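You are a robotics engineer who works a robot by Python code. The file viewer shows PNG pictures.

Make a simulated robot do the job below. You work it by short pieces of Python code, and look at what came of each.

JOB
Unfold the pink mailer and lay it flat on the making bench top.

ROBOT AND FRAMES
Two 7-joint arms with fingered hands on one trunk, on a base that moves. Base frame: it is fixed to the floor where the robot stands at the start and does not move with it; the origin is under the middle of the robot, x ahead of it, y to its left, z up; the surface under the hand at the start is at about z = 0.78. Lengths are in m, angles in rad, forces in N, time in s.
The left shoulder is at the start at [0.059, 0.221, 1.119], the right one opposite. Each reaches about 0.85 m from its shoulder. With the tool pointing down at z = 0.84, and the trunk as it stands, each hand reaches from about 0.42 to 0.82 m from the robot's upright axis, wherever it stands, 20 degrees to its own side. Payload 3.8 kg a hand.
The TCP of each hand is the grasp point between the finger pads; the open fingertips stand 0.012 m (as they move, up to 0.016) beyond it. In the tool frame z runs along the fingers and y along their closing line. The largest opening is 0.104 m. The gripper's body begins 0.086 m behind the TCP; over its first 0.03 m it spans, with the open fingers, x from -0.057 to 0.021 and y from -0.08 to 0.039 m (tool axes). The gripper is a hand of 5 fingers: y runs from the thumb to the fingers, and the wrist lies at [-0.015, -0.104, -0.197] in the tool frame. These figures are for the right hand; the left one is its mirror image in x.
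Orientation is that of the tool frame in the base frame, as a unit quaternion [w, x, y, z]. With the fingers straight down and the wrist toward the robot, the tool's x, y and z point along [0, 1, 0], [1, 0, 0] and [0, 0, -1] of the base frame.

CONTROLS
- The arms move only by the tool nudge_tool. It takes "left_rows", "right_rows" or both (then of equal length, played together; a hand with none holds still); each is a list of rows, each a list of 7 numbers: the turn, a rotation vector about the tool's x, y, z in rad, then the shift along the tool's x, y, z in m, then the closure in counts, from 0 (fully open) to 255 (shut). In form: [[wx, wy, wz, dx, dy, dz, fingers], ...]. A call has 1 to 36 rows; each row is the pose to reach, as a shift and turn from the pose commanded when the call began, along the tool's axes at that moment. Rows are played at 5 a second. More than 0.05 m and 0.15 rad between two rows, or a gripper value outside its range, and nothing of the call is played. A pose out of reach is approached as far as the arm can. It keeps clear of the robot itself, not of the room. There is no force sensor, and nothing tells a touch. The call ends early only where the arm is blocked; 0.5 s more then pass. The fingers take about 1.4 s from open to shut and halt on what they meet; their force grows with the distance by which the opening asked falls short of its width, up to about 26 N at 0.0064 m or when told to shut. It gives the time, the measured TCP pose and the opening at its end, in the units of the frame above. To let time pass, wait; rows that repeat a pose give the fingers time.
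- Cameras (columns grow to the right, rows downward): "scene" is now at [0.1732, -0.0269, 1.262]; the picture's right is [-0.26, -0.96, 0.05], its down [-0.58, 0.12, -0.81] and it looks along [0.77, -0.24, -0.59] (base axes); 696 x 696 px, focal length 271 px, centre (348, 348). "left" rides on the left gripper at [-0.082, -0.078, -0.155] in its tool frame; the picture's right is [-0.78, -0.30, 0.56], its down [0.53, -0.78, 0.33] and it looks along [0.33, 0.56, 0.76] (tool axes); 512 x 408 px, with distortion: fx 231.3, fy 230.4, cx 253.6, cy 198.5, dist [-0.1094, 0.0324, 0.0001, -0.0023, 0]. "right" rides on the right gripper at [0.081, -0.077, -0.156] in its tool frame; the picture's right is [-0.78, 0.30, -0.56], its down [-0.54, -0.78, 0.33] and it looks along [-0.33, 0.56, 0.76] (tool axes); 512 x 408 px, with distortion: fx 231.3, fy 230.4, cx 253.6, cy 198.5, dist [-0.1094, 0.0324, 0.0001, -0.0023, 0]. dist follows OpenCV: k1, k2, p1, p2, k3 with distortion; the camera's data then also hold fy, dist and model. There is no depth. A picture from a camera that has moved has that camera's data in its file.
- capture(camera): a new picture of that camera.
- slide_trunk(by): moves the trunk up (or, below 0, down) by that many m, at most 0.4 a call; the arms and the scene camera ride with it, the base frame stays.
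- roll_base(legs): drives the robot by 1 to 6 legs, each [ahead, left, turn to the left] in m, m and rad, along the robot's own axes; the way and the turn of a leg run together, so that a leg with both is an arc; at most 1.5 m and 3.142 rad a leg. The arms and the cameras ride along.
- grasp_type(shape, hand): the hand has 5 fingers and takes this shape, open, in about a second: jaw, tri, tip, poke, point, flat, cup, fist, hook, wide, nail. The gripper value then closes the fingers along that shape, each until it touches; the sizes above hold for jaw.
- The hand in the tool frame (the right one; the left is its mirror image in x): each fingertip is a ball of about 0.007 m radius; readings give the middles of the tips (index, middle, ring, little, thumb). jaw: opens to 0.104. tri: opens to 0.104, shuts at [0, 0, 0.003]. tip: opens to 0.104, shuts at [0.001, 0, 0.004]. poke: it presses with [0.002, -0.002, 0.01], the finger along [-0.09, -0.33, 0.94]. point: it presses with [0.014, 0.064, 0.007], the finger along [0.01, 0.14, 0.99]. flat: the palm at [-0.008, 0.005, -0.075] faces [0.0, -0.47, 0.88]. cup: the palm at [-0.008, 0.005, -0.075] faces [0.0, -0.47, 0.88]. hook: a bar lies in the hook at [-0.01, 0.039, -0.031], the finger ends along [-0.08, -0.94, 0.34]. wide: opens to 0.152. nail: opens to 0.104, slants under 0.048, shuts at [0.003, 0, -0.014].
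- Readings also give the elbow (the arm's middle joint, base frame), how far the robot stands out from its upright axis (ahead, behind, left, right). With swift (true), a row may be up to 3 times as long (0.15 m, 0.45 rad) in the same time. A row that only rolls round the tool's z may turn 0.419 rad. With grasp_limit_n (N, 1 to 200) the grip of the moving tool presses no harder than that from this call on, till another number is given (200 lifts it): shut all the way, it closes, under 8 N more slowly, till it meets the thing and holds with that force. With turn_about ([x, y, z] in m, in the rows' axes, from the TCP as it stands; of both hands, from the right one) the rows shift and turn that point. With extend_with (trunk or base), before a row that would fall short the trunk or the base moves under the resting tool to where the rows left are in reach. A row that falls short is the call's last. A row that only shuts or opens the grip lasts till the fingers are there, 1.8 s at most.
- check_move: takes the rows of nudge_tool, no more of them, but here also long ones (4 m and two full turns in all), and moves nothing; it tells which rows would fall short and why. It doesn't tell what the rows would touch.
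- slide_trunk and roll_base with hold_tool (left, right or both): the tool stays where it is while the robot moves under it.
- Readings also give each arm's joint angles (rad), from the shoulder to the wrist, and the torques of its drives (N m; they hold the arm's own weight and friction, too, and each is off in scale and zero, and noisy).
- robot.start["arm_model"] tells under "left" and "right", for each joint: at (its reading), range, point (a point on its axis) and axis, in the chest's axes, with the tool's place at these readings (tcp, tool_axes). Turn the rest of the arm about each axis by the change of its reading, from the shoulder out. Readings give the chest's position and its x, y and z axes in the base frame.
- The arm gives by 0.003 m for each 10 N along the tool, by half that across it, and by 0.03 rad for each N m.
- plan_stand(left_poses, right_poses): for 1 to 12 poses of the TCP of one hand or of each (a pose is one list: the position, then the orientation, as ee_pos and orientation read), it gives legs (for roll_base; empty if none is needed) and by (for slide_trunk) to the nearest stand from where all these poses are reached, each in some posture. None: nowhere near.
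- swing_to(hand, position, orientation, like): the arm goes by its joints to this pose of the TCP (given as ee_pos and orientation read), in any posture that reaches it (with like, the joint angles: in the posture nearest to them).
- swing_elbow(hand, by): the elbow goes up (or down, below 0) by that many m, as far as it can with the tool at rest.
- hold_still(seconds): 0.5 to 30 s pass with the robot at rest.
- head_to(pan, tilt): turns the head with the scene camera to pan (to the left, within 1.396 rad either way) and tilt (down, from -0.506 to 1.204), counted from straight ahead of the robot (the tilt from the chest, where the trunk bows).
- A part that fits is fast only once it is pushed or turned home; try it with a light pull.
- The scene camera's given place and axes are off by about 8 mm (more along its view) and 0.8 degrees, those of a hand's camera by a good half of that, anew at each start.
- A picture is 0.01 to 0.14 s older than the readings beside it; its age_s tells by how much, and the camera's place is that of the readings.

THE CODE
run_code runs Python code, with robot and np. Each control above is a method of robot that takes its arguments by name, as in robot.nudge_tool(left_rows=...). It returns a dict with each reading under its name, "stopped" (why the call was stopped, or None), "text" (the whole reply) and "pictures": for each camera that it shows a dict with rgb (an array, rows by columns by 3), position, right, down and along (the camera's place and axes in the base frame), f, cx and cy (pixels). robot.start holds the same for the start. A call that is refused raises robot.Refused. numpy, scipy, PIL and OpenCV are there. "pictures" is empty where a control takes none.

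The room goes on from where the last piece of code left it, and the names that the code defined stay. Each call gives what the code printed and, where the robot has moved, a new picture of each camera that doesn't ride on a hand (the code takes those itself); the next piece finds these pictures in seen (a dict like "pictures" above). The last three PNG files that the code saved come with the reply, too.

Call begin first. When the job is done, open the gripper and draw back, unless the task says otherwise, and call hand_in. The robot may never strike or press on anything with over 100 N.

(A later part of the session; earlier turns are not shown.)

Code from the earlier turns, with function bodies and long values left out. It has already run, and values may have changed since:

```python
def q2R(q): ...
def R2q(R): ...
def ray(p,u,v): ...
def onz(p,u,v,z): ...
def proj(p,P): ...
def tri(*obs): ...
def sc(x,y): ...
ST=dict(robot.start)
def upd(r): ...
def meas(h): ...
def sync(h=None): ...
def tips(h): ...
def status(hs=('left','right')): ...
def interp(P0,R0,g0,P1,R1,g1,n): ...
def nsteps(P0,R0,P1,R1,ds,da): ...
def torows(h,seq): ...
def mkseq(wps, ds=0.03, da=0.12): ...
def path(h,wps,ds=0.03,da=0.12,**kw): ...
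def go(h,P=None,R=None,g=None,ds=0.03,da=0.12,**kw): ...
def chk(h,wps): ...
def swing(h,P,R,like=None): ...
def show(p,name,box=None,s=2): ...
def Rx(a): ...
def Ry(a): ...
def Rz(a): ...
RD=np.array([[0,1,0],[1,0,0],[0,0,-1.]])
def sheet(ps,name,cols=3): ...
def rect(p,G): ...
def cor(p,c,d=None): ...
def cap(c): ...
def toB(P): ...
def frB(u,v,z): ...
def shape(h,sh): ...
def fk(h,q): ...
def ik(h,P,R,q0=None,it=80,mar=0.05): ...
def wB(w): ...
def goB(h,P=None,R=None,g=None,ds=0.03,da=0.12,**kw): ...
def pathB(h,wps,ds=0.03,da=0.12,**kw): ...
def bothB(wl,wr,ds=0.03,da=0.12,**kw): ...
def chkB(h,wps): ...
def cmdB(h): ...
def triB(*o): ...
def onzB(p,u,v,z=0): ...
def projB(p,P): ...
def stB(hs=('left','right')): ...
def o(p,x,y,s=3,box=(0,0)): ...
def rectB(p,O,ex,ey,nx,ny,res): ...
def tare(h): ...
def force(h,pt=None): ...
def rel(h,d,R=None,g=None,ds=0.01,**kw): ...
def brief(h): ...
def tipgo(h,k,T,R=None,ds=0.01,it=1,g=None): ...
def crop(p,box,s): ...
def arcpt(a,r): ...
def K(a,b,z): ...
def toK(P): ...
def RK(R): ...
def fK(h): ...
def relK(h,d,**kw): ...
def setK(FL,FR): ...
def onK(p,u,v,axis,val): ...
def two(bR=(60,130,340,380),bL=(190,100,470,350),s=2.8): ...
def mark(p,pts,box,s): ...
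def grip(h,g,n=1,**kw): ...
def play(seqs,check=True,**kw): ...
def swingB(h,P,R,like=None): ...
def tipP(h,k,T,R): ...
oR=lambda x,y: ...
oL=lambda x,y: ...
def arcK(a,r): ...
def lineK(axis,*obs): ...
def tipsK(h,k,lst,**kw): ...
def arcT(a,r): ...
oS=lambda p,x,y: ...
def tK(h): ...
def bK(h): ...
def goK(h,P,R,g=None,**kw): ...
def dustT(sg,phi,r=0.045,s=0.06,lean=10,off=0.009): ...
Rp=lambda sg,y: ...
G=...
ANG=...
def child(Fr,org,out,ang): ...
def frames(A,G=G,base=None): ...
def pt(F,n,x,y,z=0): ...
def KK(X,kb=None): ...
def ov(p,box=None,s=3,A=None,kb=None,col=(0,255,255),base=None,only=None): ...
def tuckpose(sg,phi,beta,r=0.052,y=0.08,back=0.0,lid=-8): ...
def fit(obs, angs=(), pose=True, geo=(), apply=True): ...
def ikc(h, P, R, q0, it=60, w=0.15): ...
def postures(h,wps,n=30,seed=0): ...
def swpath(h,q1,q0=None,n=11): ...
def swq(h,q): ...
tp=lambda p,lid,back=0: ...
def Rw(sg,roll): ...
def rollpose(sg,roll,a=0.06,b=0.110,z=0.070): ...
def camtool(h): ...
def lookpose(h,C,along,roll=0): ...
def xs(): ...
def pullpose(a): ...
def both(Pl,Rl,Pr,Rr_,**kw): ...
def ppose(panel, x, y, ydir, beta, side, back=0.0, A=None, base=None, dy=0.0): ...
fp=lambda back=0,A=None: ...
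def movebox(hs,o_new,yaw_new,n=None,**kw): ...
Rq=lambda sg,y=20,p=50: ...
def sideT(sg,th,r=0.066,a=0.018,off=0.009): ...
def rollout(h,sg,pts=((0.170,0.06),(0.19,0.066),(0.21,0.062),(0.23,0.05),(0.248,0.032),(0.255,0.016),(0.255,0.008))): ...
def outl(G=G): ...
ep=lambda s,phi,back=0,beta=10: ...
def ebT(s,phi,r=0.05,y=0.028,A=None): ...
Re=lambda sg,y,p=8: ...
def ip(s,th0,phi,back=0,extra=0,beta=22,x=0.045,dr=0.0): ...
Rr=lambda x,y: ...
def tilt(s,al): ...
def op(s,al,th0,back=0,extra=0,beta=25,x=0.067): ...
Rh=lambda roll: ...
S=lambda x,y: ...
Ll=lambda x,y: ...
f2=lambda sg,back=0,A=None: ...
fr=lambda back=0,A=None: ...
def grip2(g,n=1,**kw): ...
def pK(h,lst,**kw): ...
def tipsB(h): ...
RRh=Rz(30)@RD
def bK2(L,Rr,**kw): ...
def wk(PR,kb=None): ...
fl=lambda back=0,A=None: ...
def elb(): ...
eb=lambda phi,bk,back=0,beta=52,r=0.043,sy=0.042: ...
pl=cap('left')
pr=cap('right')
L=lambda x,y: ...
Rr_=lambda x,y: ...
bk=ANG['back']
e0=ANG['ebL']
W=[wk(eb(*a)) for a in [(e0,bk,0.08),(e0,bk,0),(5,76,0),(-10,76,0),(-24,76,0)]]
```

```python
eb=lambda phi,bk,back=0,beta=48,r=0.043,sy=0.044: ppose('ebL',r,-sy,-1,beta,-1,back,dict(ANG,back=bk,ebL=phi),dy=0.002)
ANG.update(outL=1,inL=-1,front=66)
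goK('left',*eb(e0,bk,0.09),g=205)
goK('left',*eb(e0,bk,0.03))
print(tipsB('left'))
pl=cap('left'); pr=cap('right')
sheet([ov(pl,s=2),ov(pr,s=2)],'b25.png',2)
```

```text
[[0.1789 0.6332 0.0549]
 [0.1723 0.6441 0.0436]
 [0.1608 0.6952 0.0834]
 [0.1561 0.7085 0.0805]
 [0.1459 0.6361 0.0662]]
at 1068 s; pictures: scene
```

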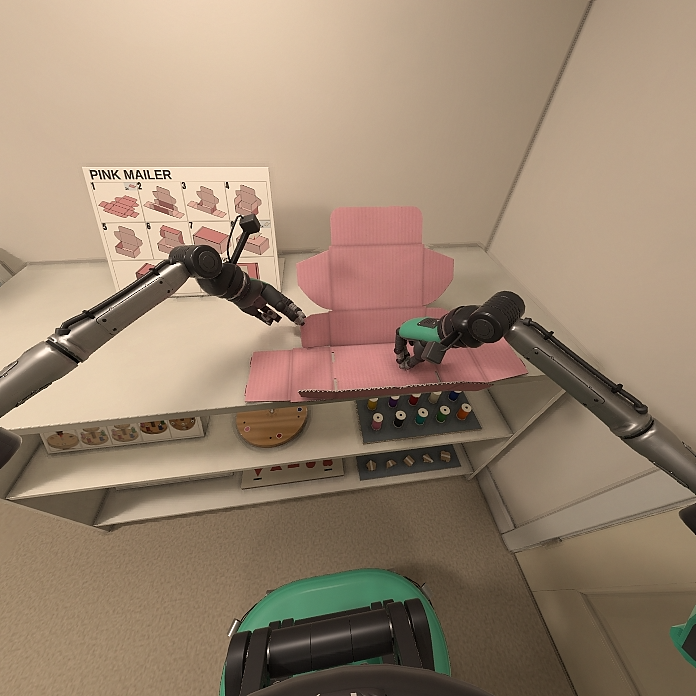

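View /workdir/runs/start0/b25.png

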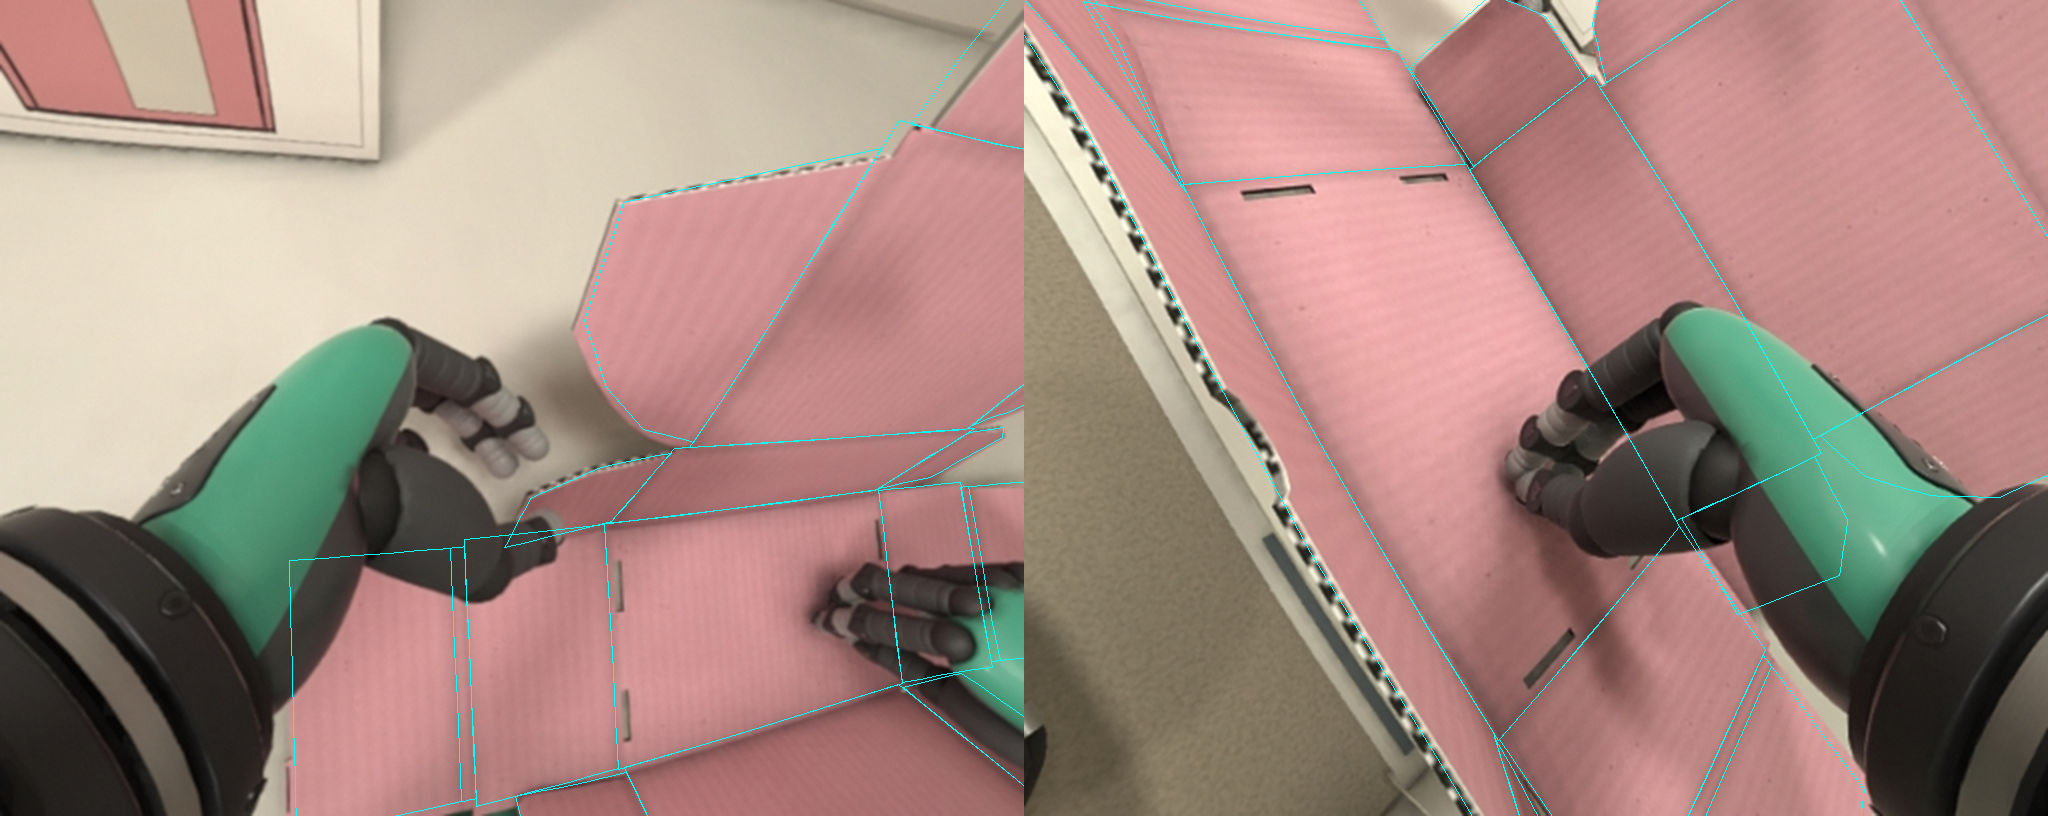

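```python
goK('left',*eb(e0+1,bk,0),ds=0.012)
grip('left',255,2,grasp_limit_n=15)
pK('left',[eb(*a) for a in [(8,66),(3,73),(-8,74),(-16,74)]],ds=0.008,da=0.05)
A=dict(ANG,back=74,ebL=-16)
pl=cap('left'); pr=cap('right')
sheet([ov(pl,s=2,A=A),ov(pr,s=2,A=A)],'b26.png',2)
```

```text
at 1074 s; pictures: scene
```

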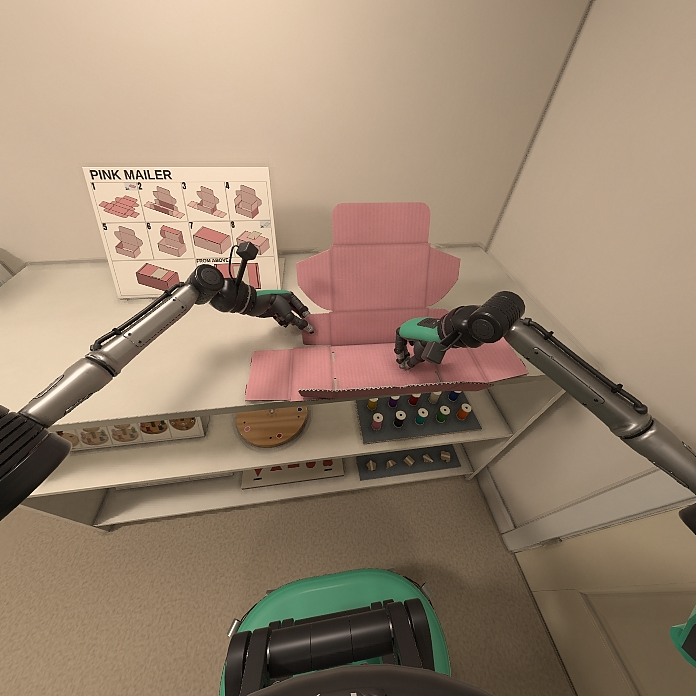

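View /workdir/runs/start0/b26.png

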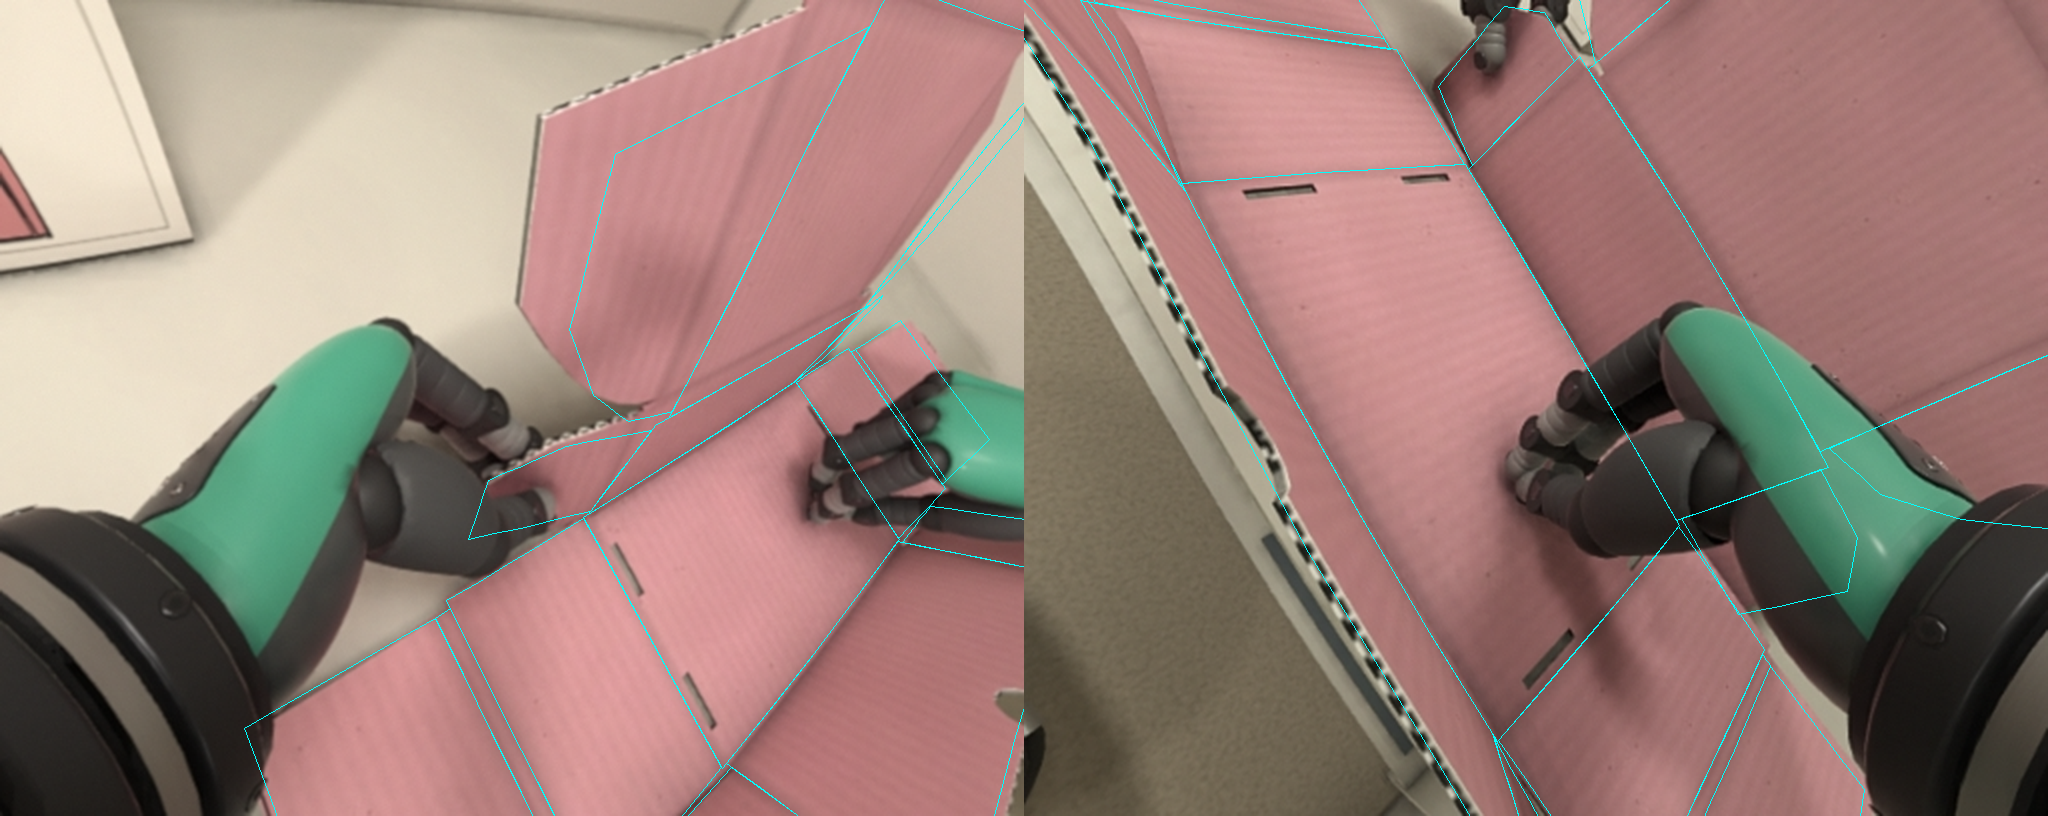

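```python
pK('left',[eb(*a) for a in [(-21,77)]],ds=0.008,da=0.05)
pK('left',[eb(*a) for a in [(-10,74),(-1,68),(0,61)]],ds=0.008,da=0.05)
grip('left',208,2)
goK('left',*eb(0,61,0.05),ds=0.015)
ANG.update(ebL=0)
pl=cap('left'); pr=cap('right')
sheet([ov(pl,s=2),ov(pr,s=2)],'b27.png',2)
```

```text
at 1081 s; pictures: scene
```

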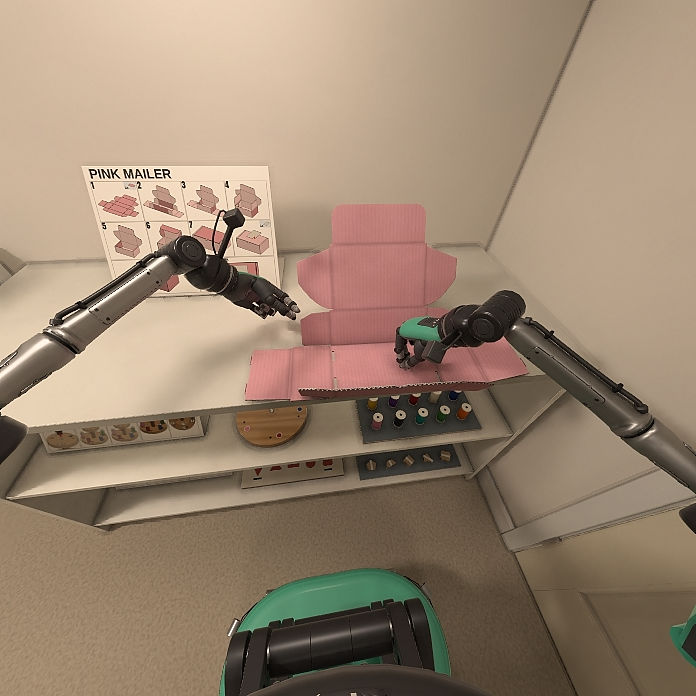

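View /workdir/runs/start0/b27.png

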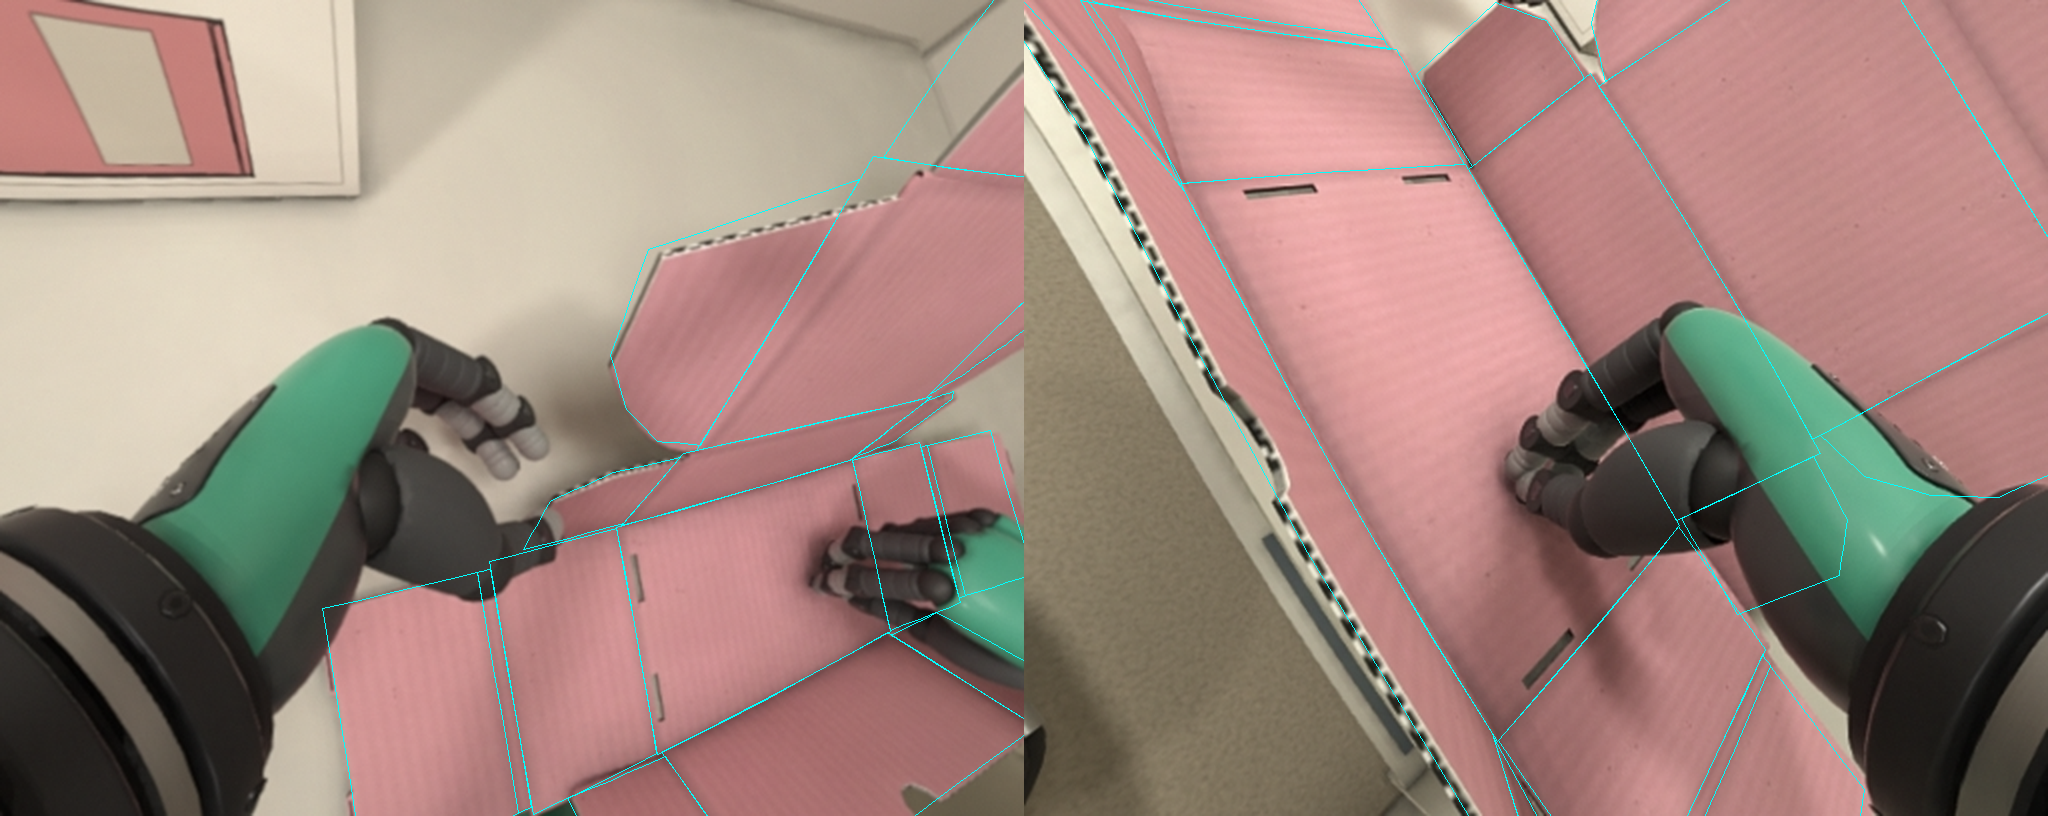

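```python
ANG.update(ebL=-1,back=61,lid=-4)
goK('left',*eb(0,61,0.10),g=255,grasp_limit_n=12)
RL=Re(1,45,18)
def bwP(th,sy=0.058,b=0.088,off=0.013):
    t=np.radians(th); n=np.array([-np.sin(t),0,np.cos(t)])
    return np.array([0.1395+sy*np.cos(t),b,0.0015+sy*np.sin(t)])+off*n
P=bwP(61,off=0.04)
print(np.round(P,3),chkB('left',[wk((P+[-0.02,0.03,0.06],RL)),wk((P,RL)),wk((bwP(30),RL)),wk((bwP(0),RL))]))
goK('left',P+[-0.02,0.04,0.07],RL)
goK('left',P,RL)
pK('left',[(bwP(th),RL) for th in (62,55,48,42)],ds=0.006)
A=dict(ANG,back=42)
pl=cap('left'); pr=cap('right')
sheet([ov(pl,s=2,A=A),ov(pr,s=2,A=A)],'b28.png',2)
```

```text
[0.133 0.088 0.072] every row is in reach
at 1088 s; pictures: scene
```

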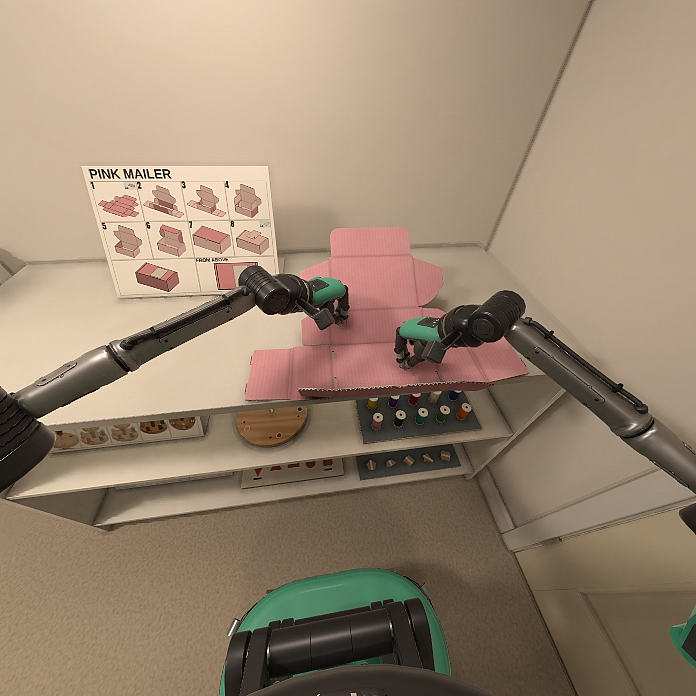

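View /workdir/runs/start0/b28.png

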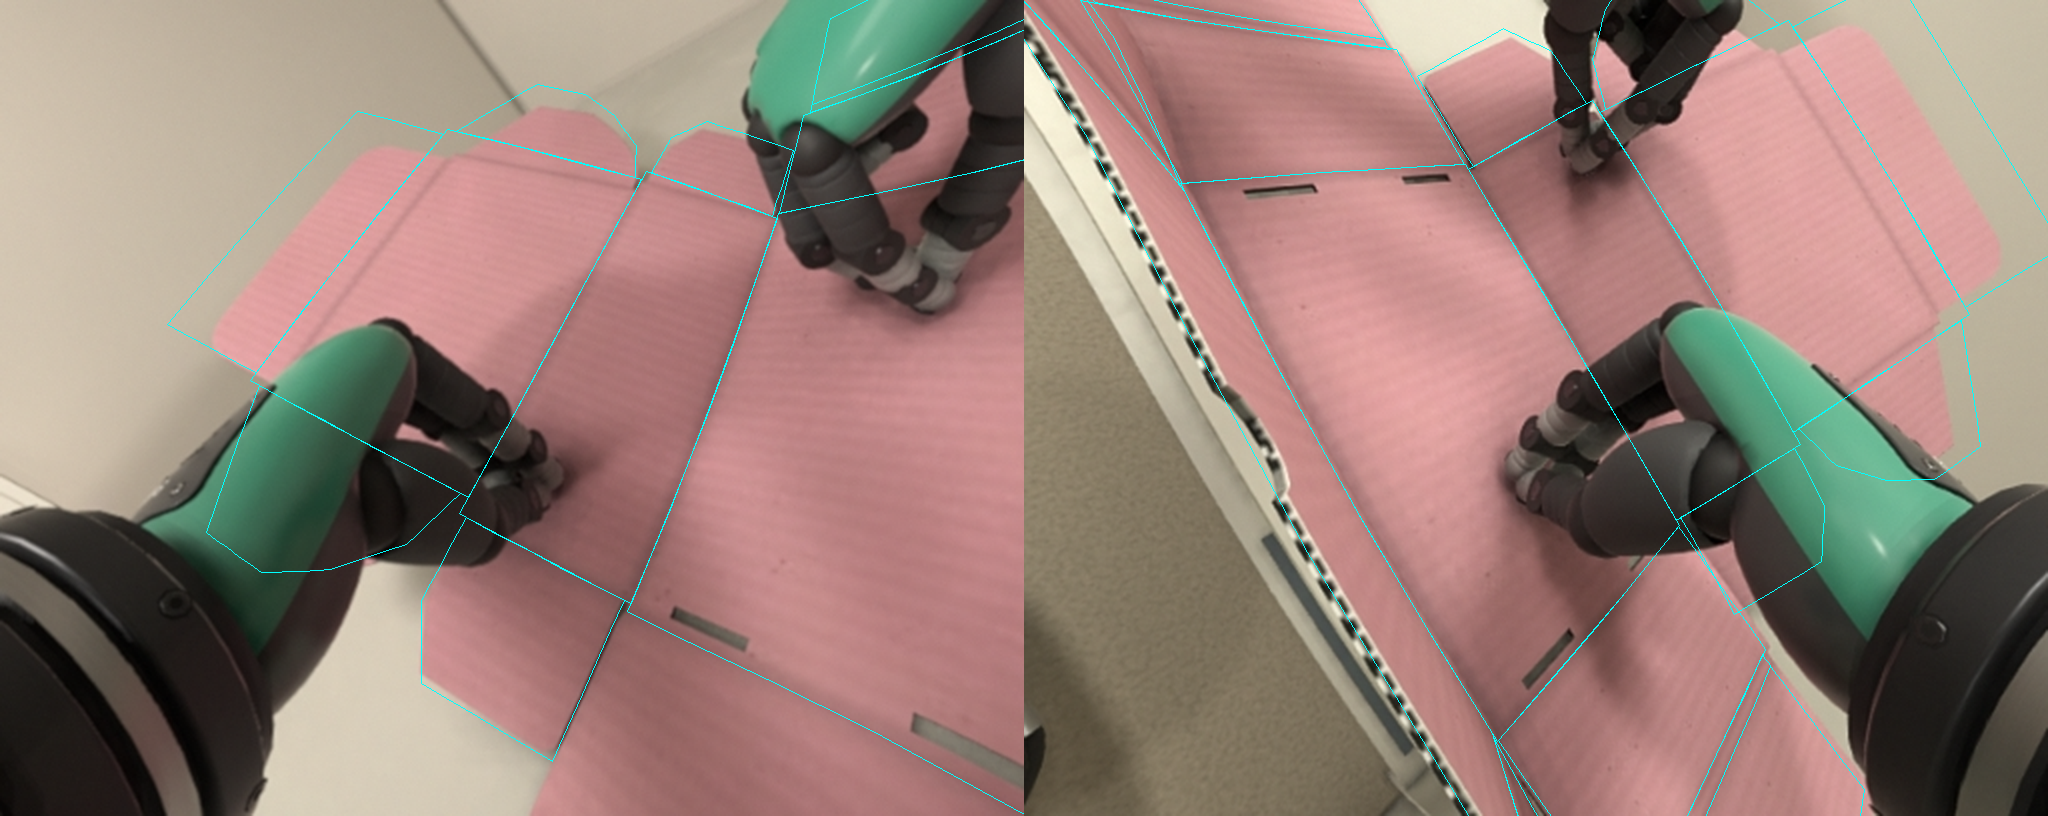

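```python
pK('left',[(bwP(th),RL) for th in (35,28,21,14,7)],ds=0.005)
tare('left')
goK('left',bwP(0,off=0.0105),RL,ds=0.004); print(fK('left'))
goK('left',bwP(0,off=0.008),RL,ds=0.004); print(fK('left'),tipsB('left')[[0,1,4]])
upd(robot.hold_still(seconds=8))
A=dict(ANG,back=0,lid=0,tuck=0,dustR=0)
pl=cap('left'); pr=cap('right')
sheet([ov(pl,s=2,A=A),ov(pr,s=2,A=A)],'b29.png',2)
```

```text
[ 2.4 -2.2 -5.7]
[ 3.1 -2.5 -7.8] [[0.1858 0.5406 0.0069]
 [0.2003 0.5539 0.0068]
 [0.188  0.5505 0.008 ]]
at 1100 s; pictures: scene
```

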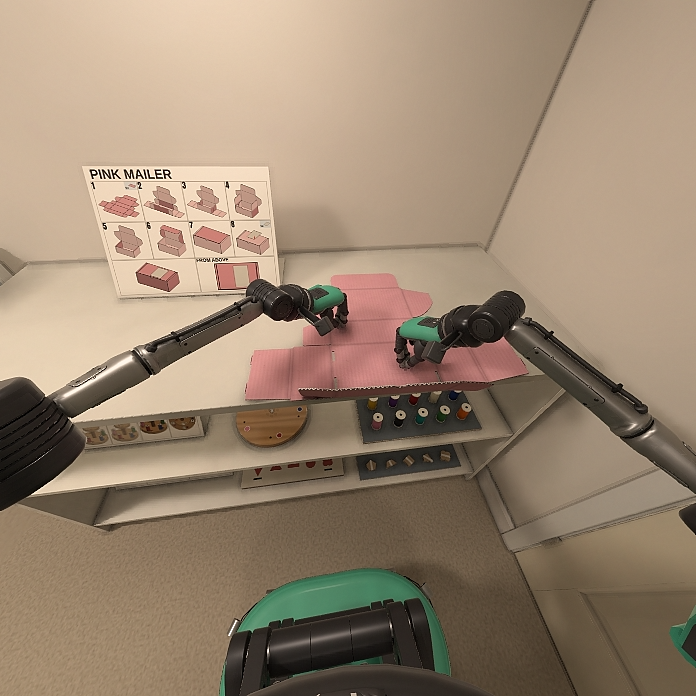

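View /workdir/runs/start0/b29.png

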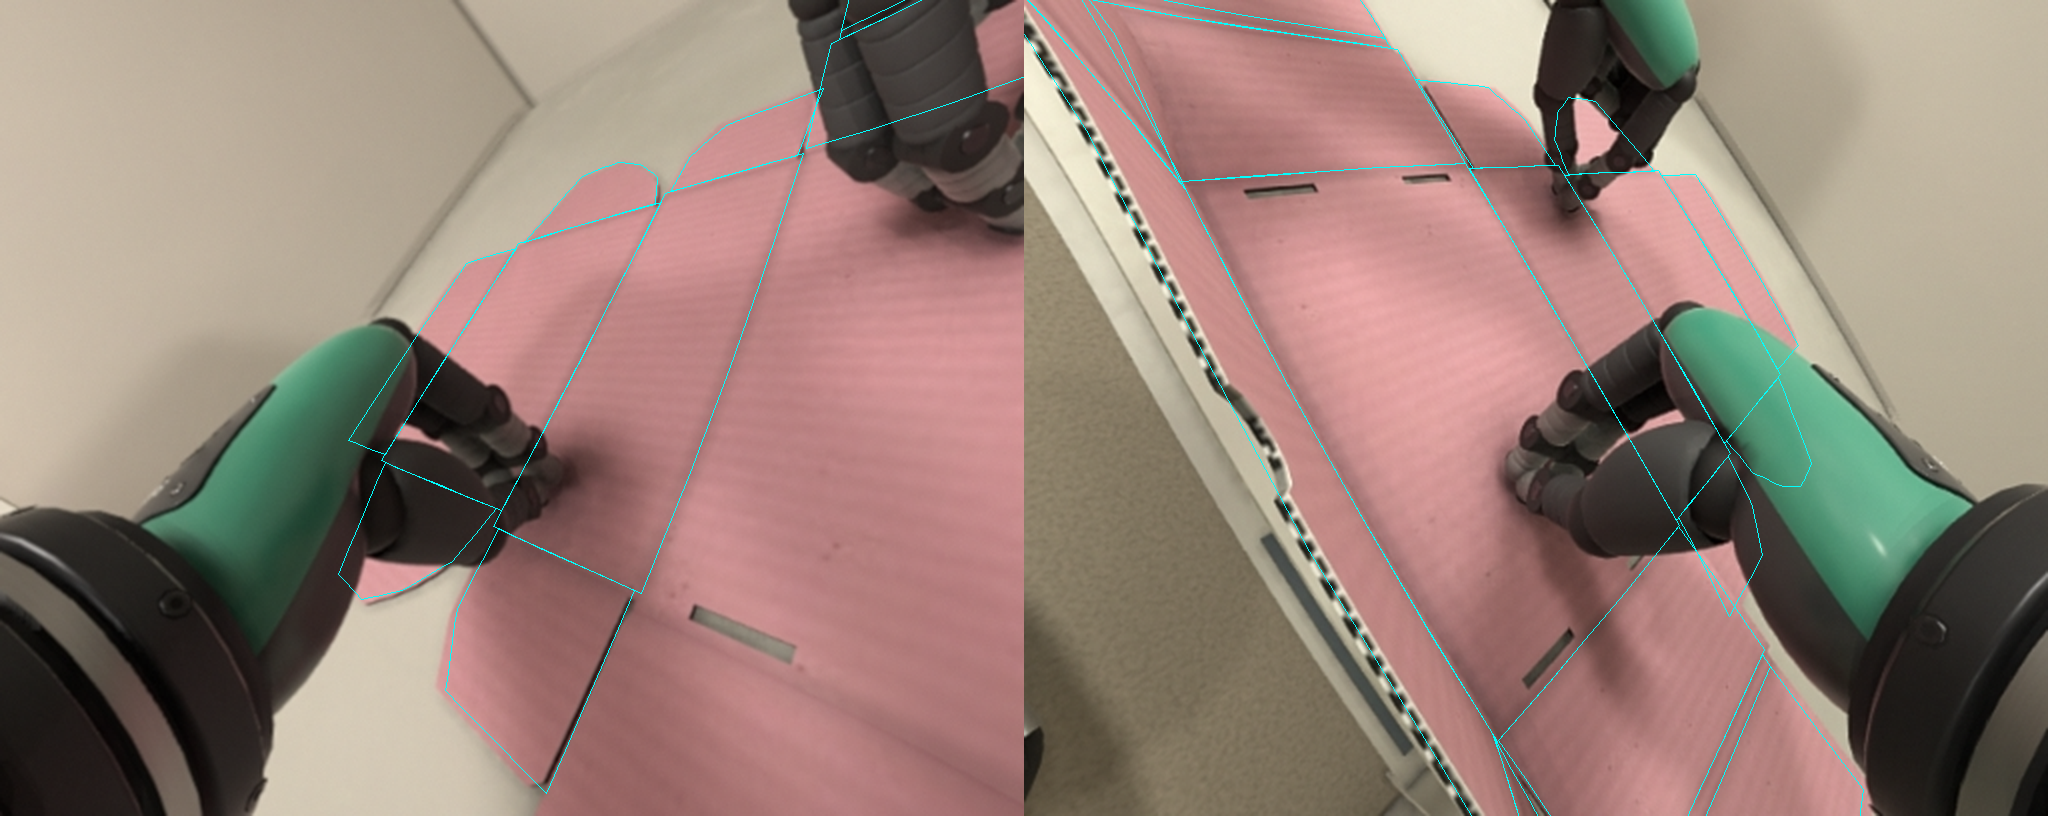

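```python
goK('left',bwP(0,off=0.04),RL,ds=0.006)
goK('left',(0.14,0.2,0.10),Re(1,55,15))
ANG.update(back=0,lid=0,tuck=0,dustR=0,dustL=0,ebL=0,ebR=0)
pl=cap('left'); pr=cap('right')
sheet([ov(pl,s=2),ov(pr,s=2)],'b30.png',2)
```

```text
at 1103 s; pictures: scene
```

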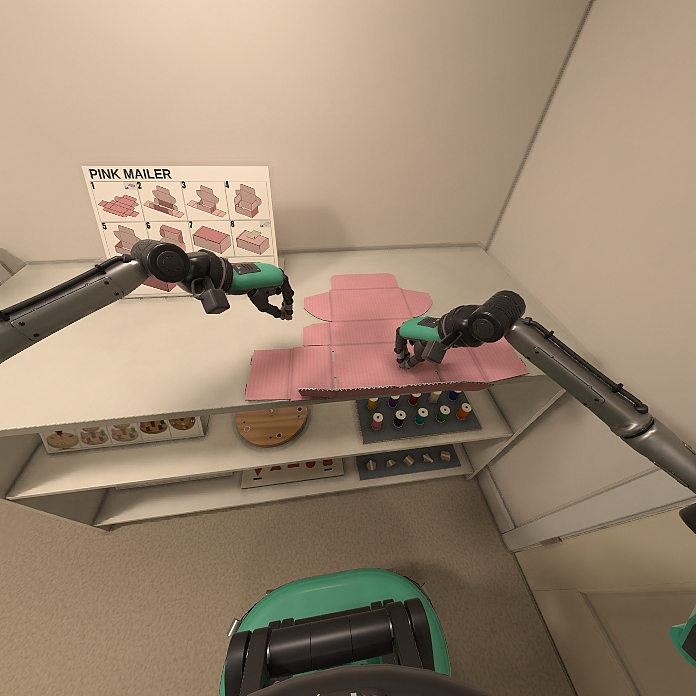

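View /workdir/runs/start0/b30.png

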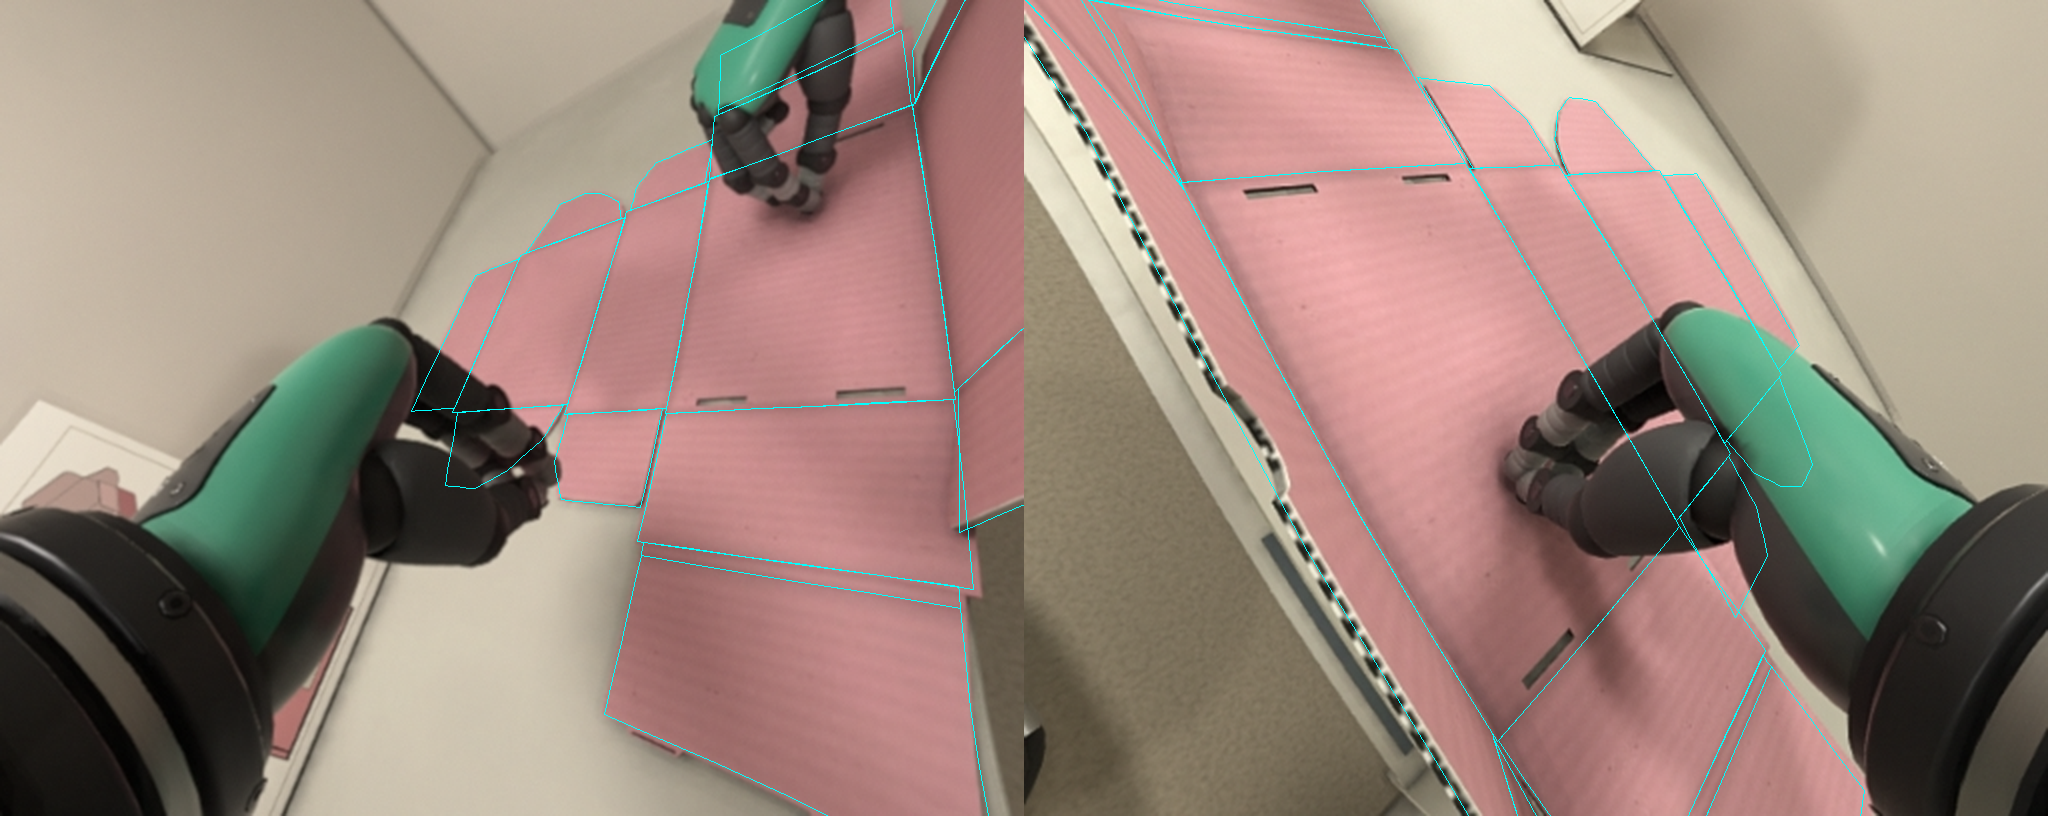

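```python
goK('right',(0.065,-0.05,0.03),RRh,ds=0.01)
goK('right',(0.10,-0.09,0.125),Rz(10)@Ry(-10)@RD)
goK('left',(0.14,0.2,0.135),Re(1,40,10))
upd(robot.roll_base(legs=[[-0.10,0,0]])); sync()
print(ST['stopped'],elb(),ST['stands out'])
RP=Rz(-5)@Ry(-12)@RD
print(chkB('right',[wk(((0.07,-0.245,0.12),RP)),wk(((0.07,-0.245,0.01),RP))]))
upd(robot.swing_elbow(hand='right',by=-0.06))
goK('right',(0.06,-0.18,0.12),RP); print(elb(),ST['stands out'])
pl=cap('left'); pr=cap('right'); s=cap('scene')
sheet([ov(s,(230,230,570,470),3),ov(pr,s=2)],'b31.png',2)
```

```text
None {'left': array([-0.27 ,  1.008,  0.266]), 'right': array([-0.396,  0.178,  0.163])} [0.653, 0.328, 0.466, 0.522]
every row is in reach
{'left': array([-0.27 ,  1.008,  0.266]), 'right': array([-0.375,  0.242,  0.116])} [0.652, 0.328, 0.466, 0.449]
at 1111 s; pictures: scene
```

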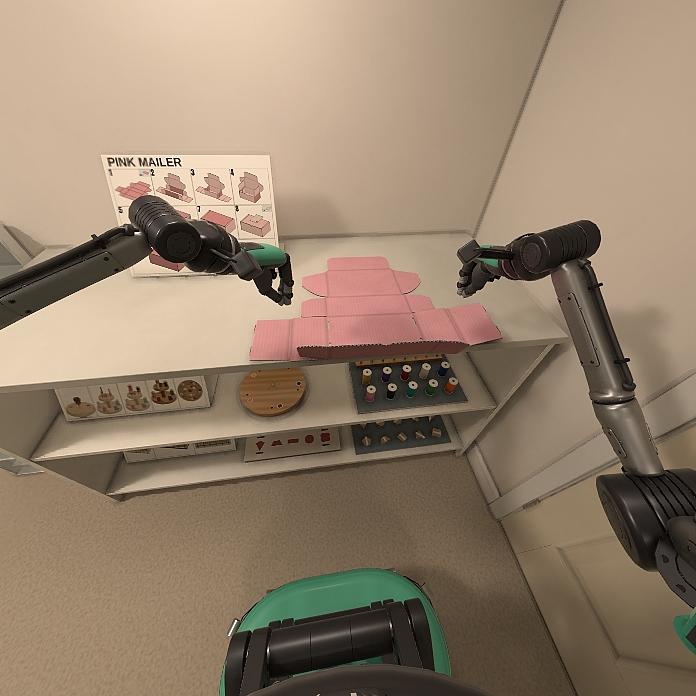

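View /workdir/runs/start0/b31.png

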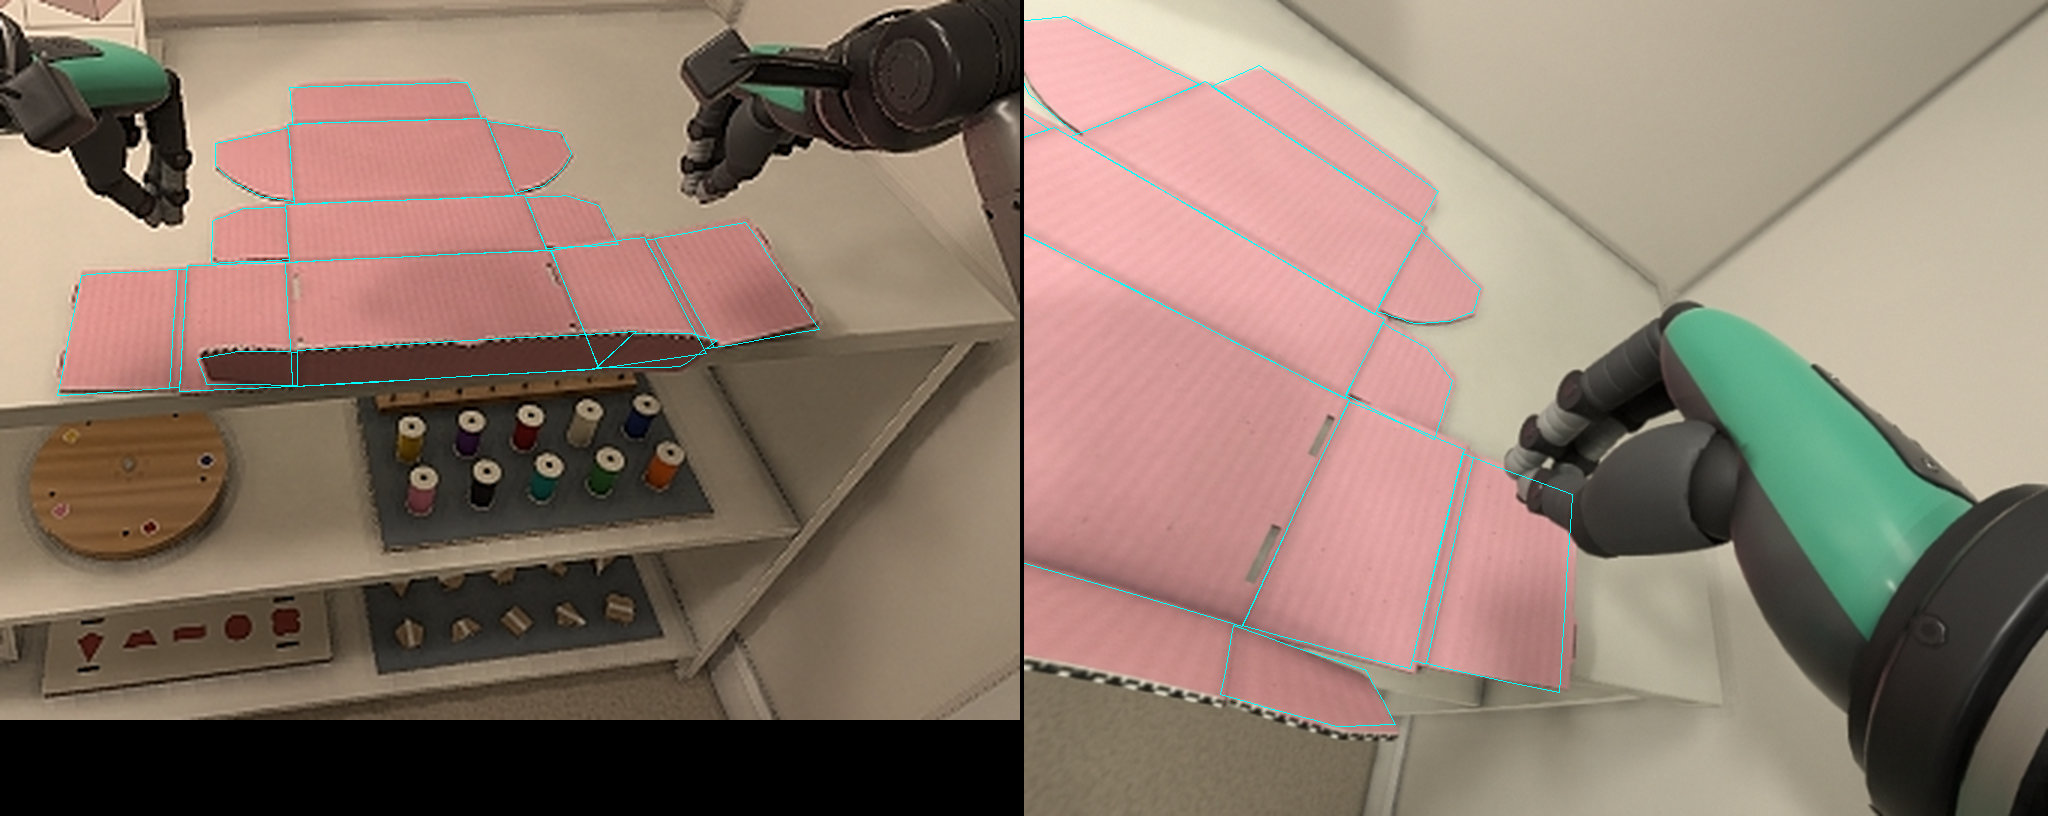

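```python
pr0=pr
goK('right',(0.07,-0.255,0.055),RP); tare('right')
goK('right',(0.07,-0.257,0.012),RP,ds=0.008); print(fK('right'))
goK('right',(0.07,-0.257,0.008),RP,ds=0.008); print(fK('right'),elb(),ST['stands out'])
upd(robot.hold_still(seconds=25))
goK('right',(0.07,-0.255,0.055),RP,ds=0.005)
goK('right',(0.06,-0.18,0.12),RP)
upd(robot.hold_still(seconds=2))
pr=cap('right')
bx=(130,180,330,380)
sheet([ov(pr0,bx,4),ov(pr,bx,4)],'b32.png',2)
```

```text
[ 0.5  0.  -2.7]
[  4.6  -0.2 -10.4] {'left': array([-0.27 ,  1.008,  0.266]), 'right': array([-0.416,  0.234,  0.104])} [0.651, 0.328, 0.467, 0.471]
at 1145 s; pictures: scene, b32.png
```

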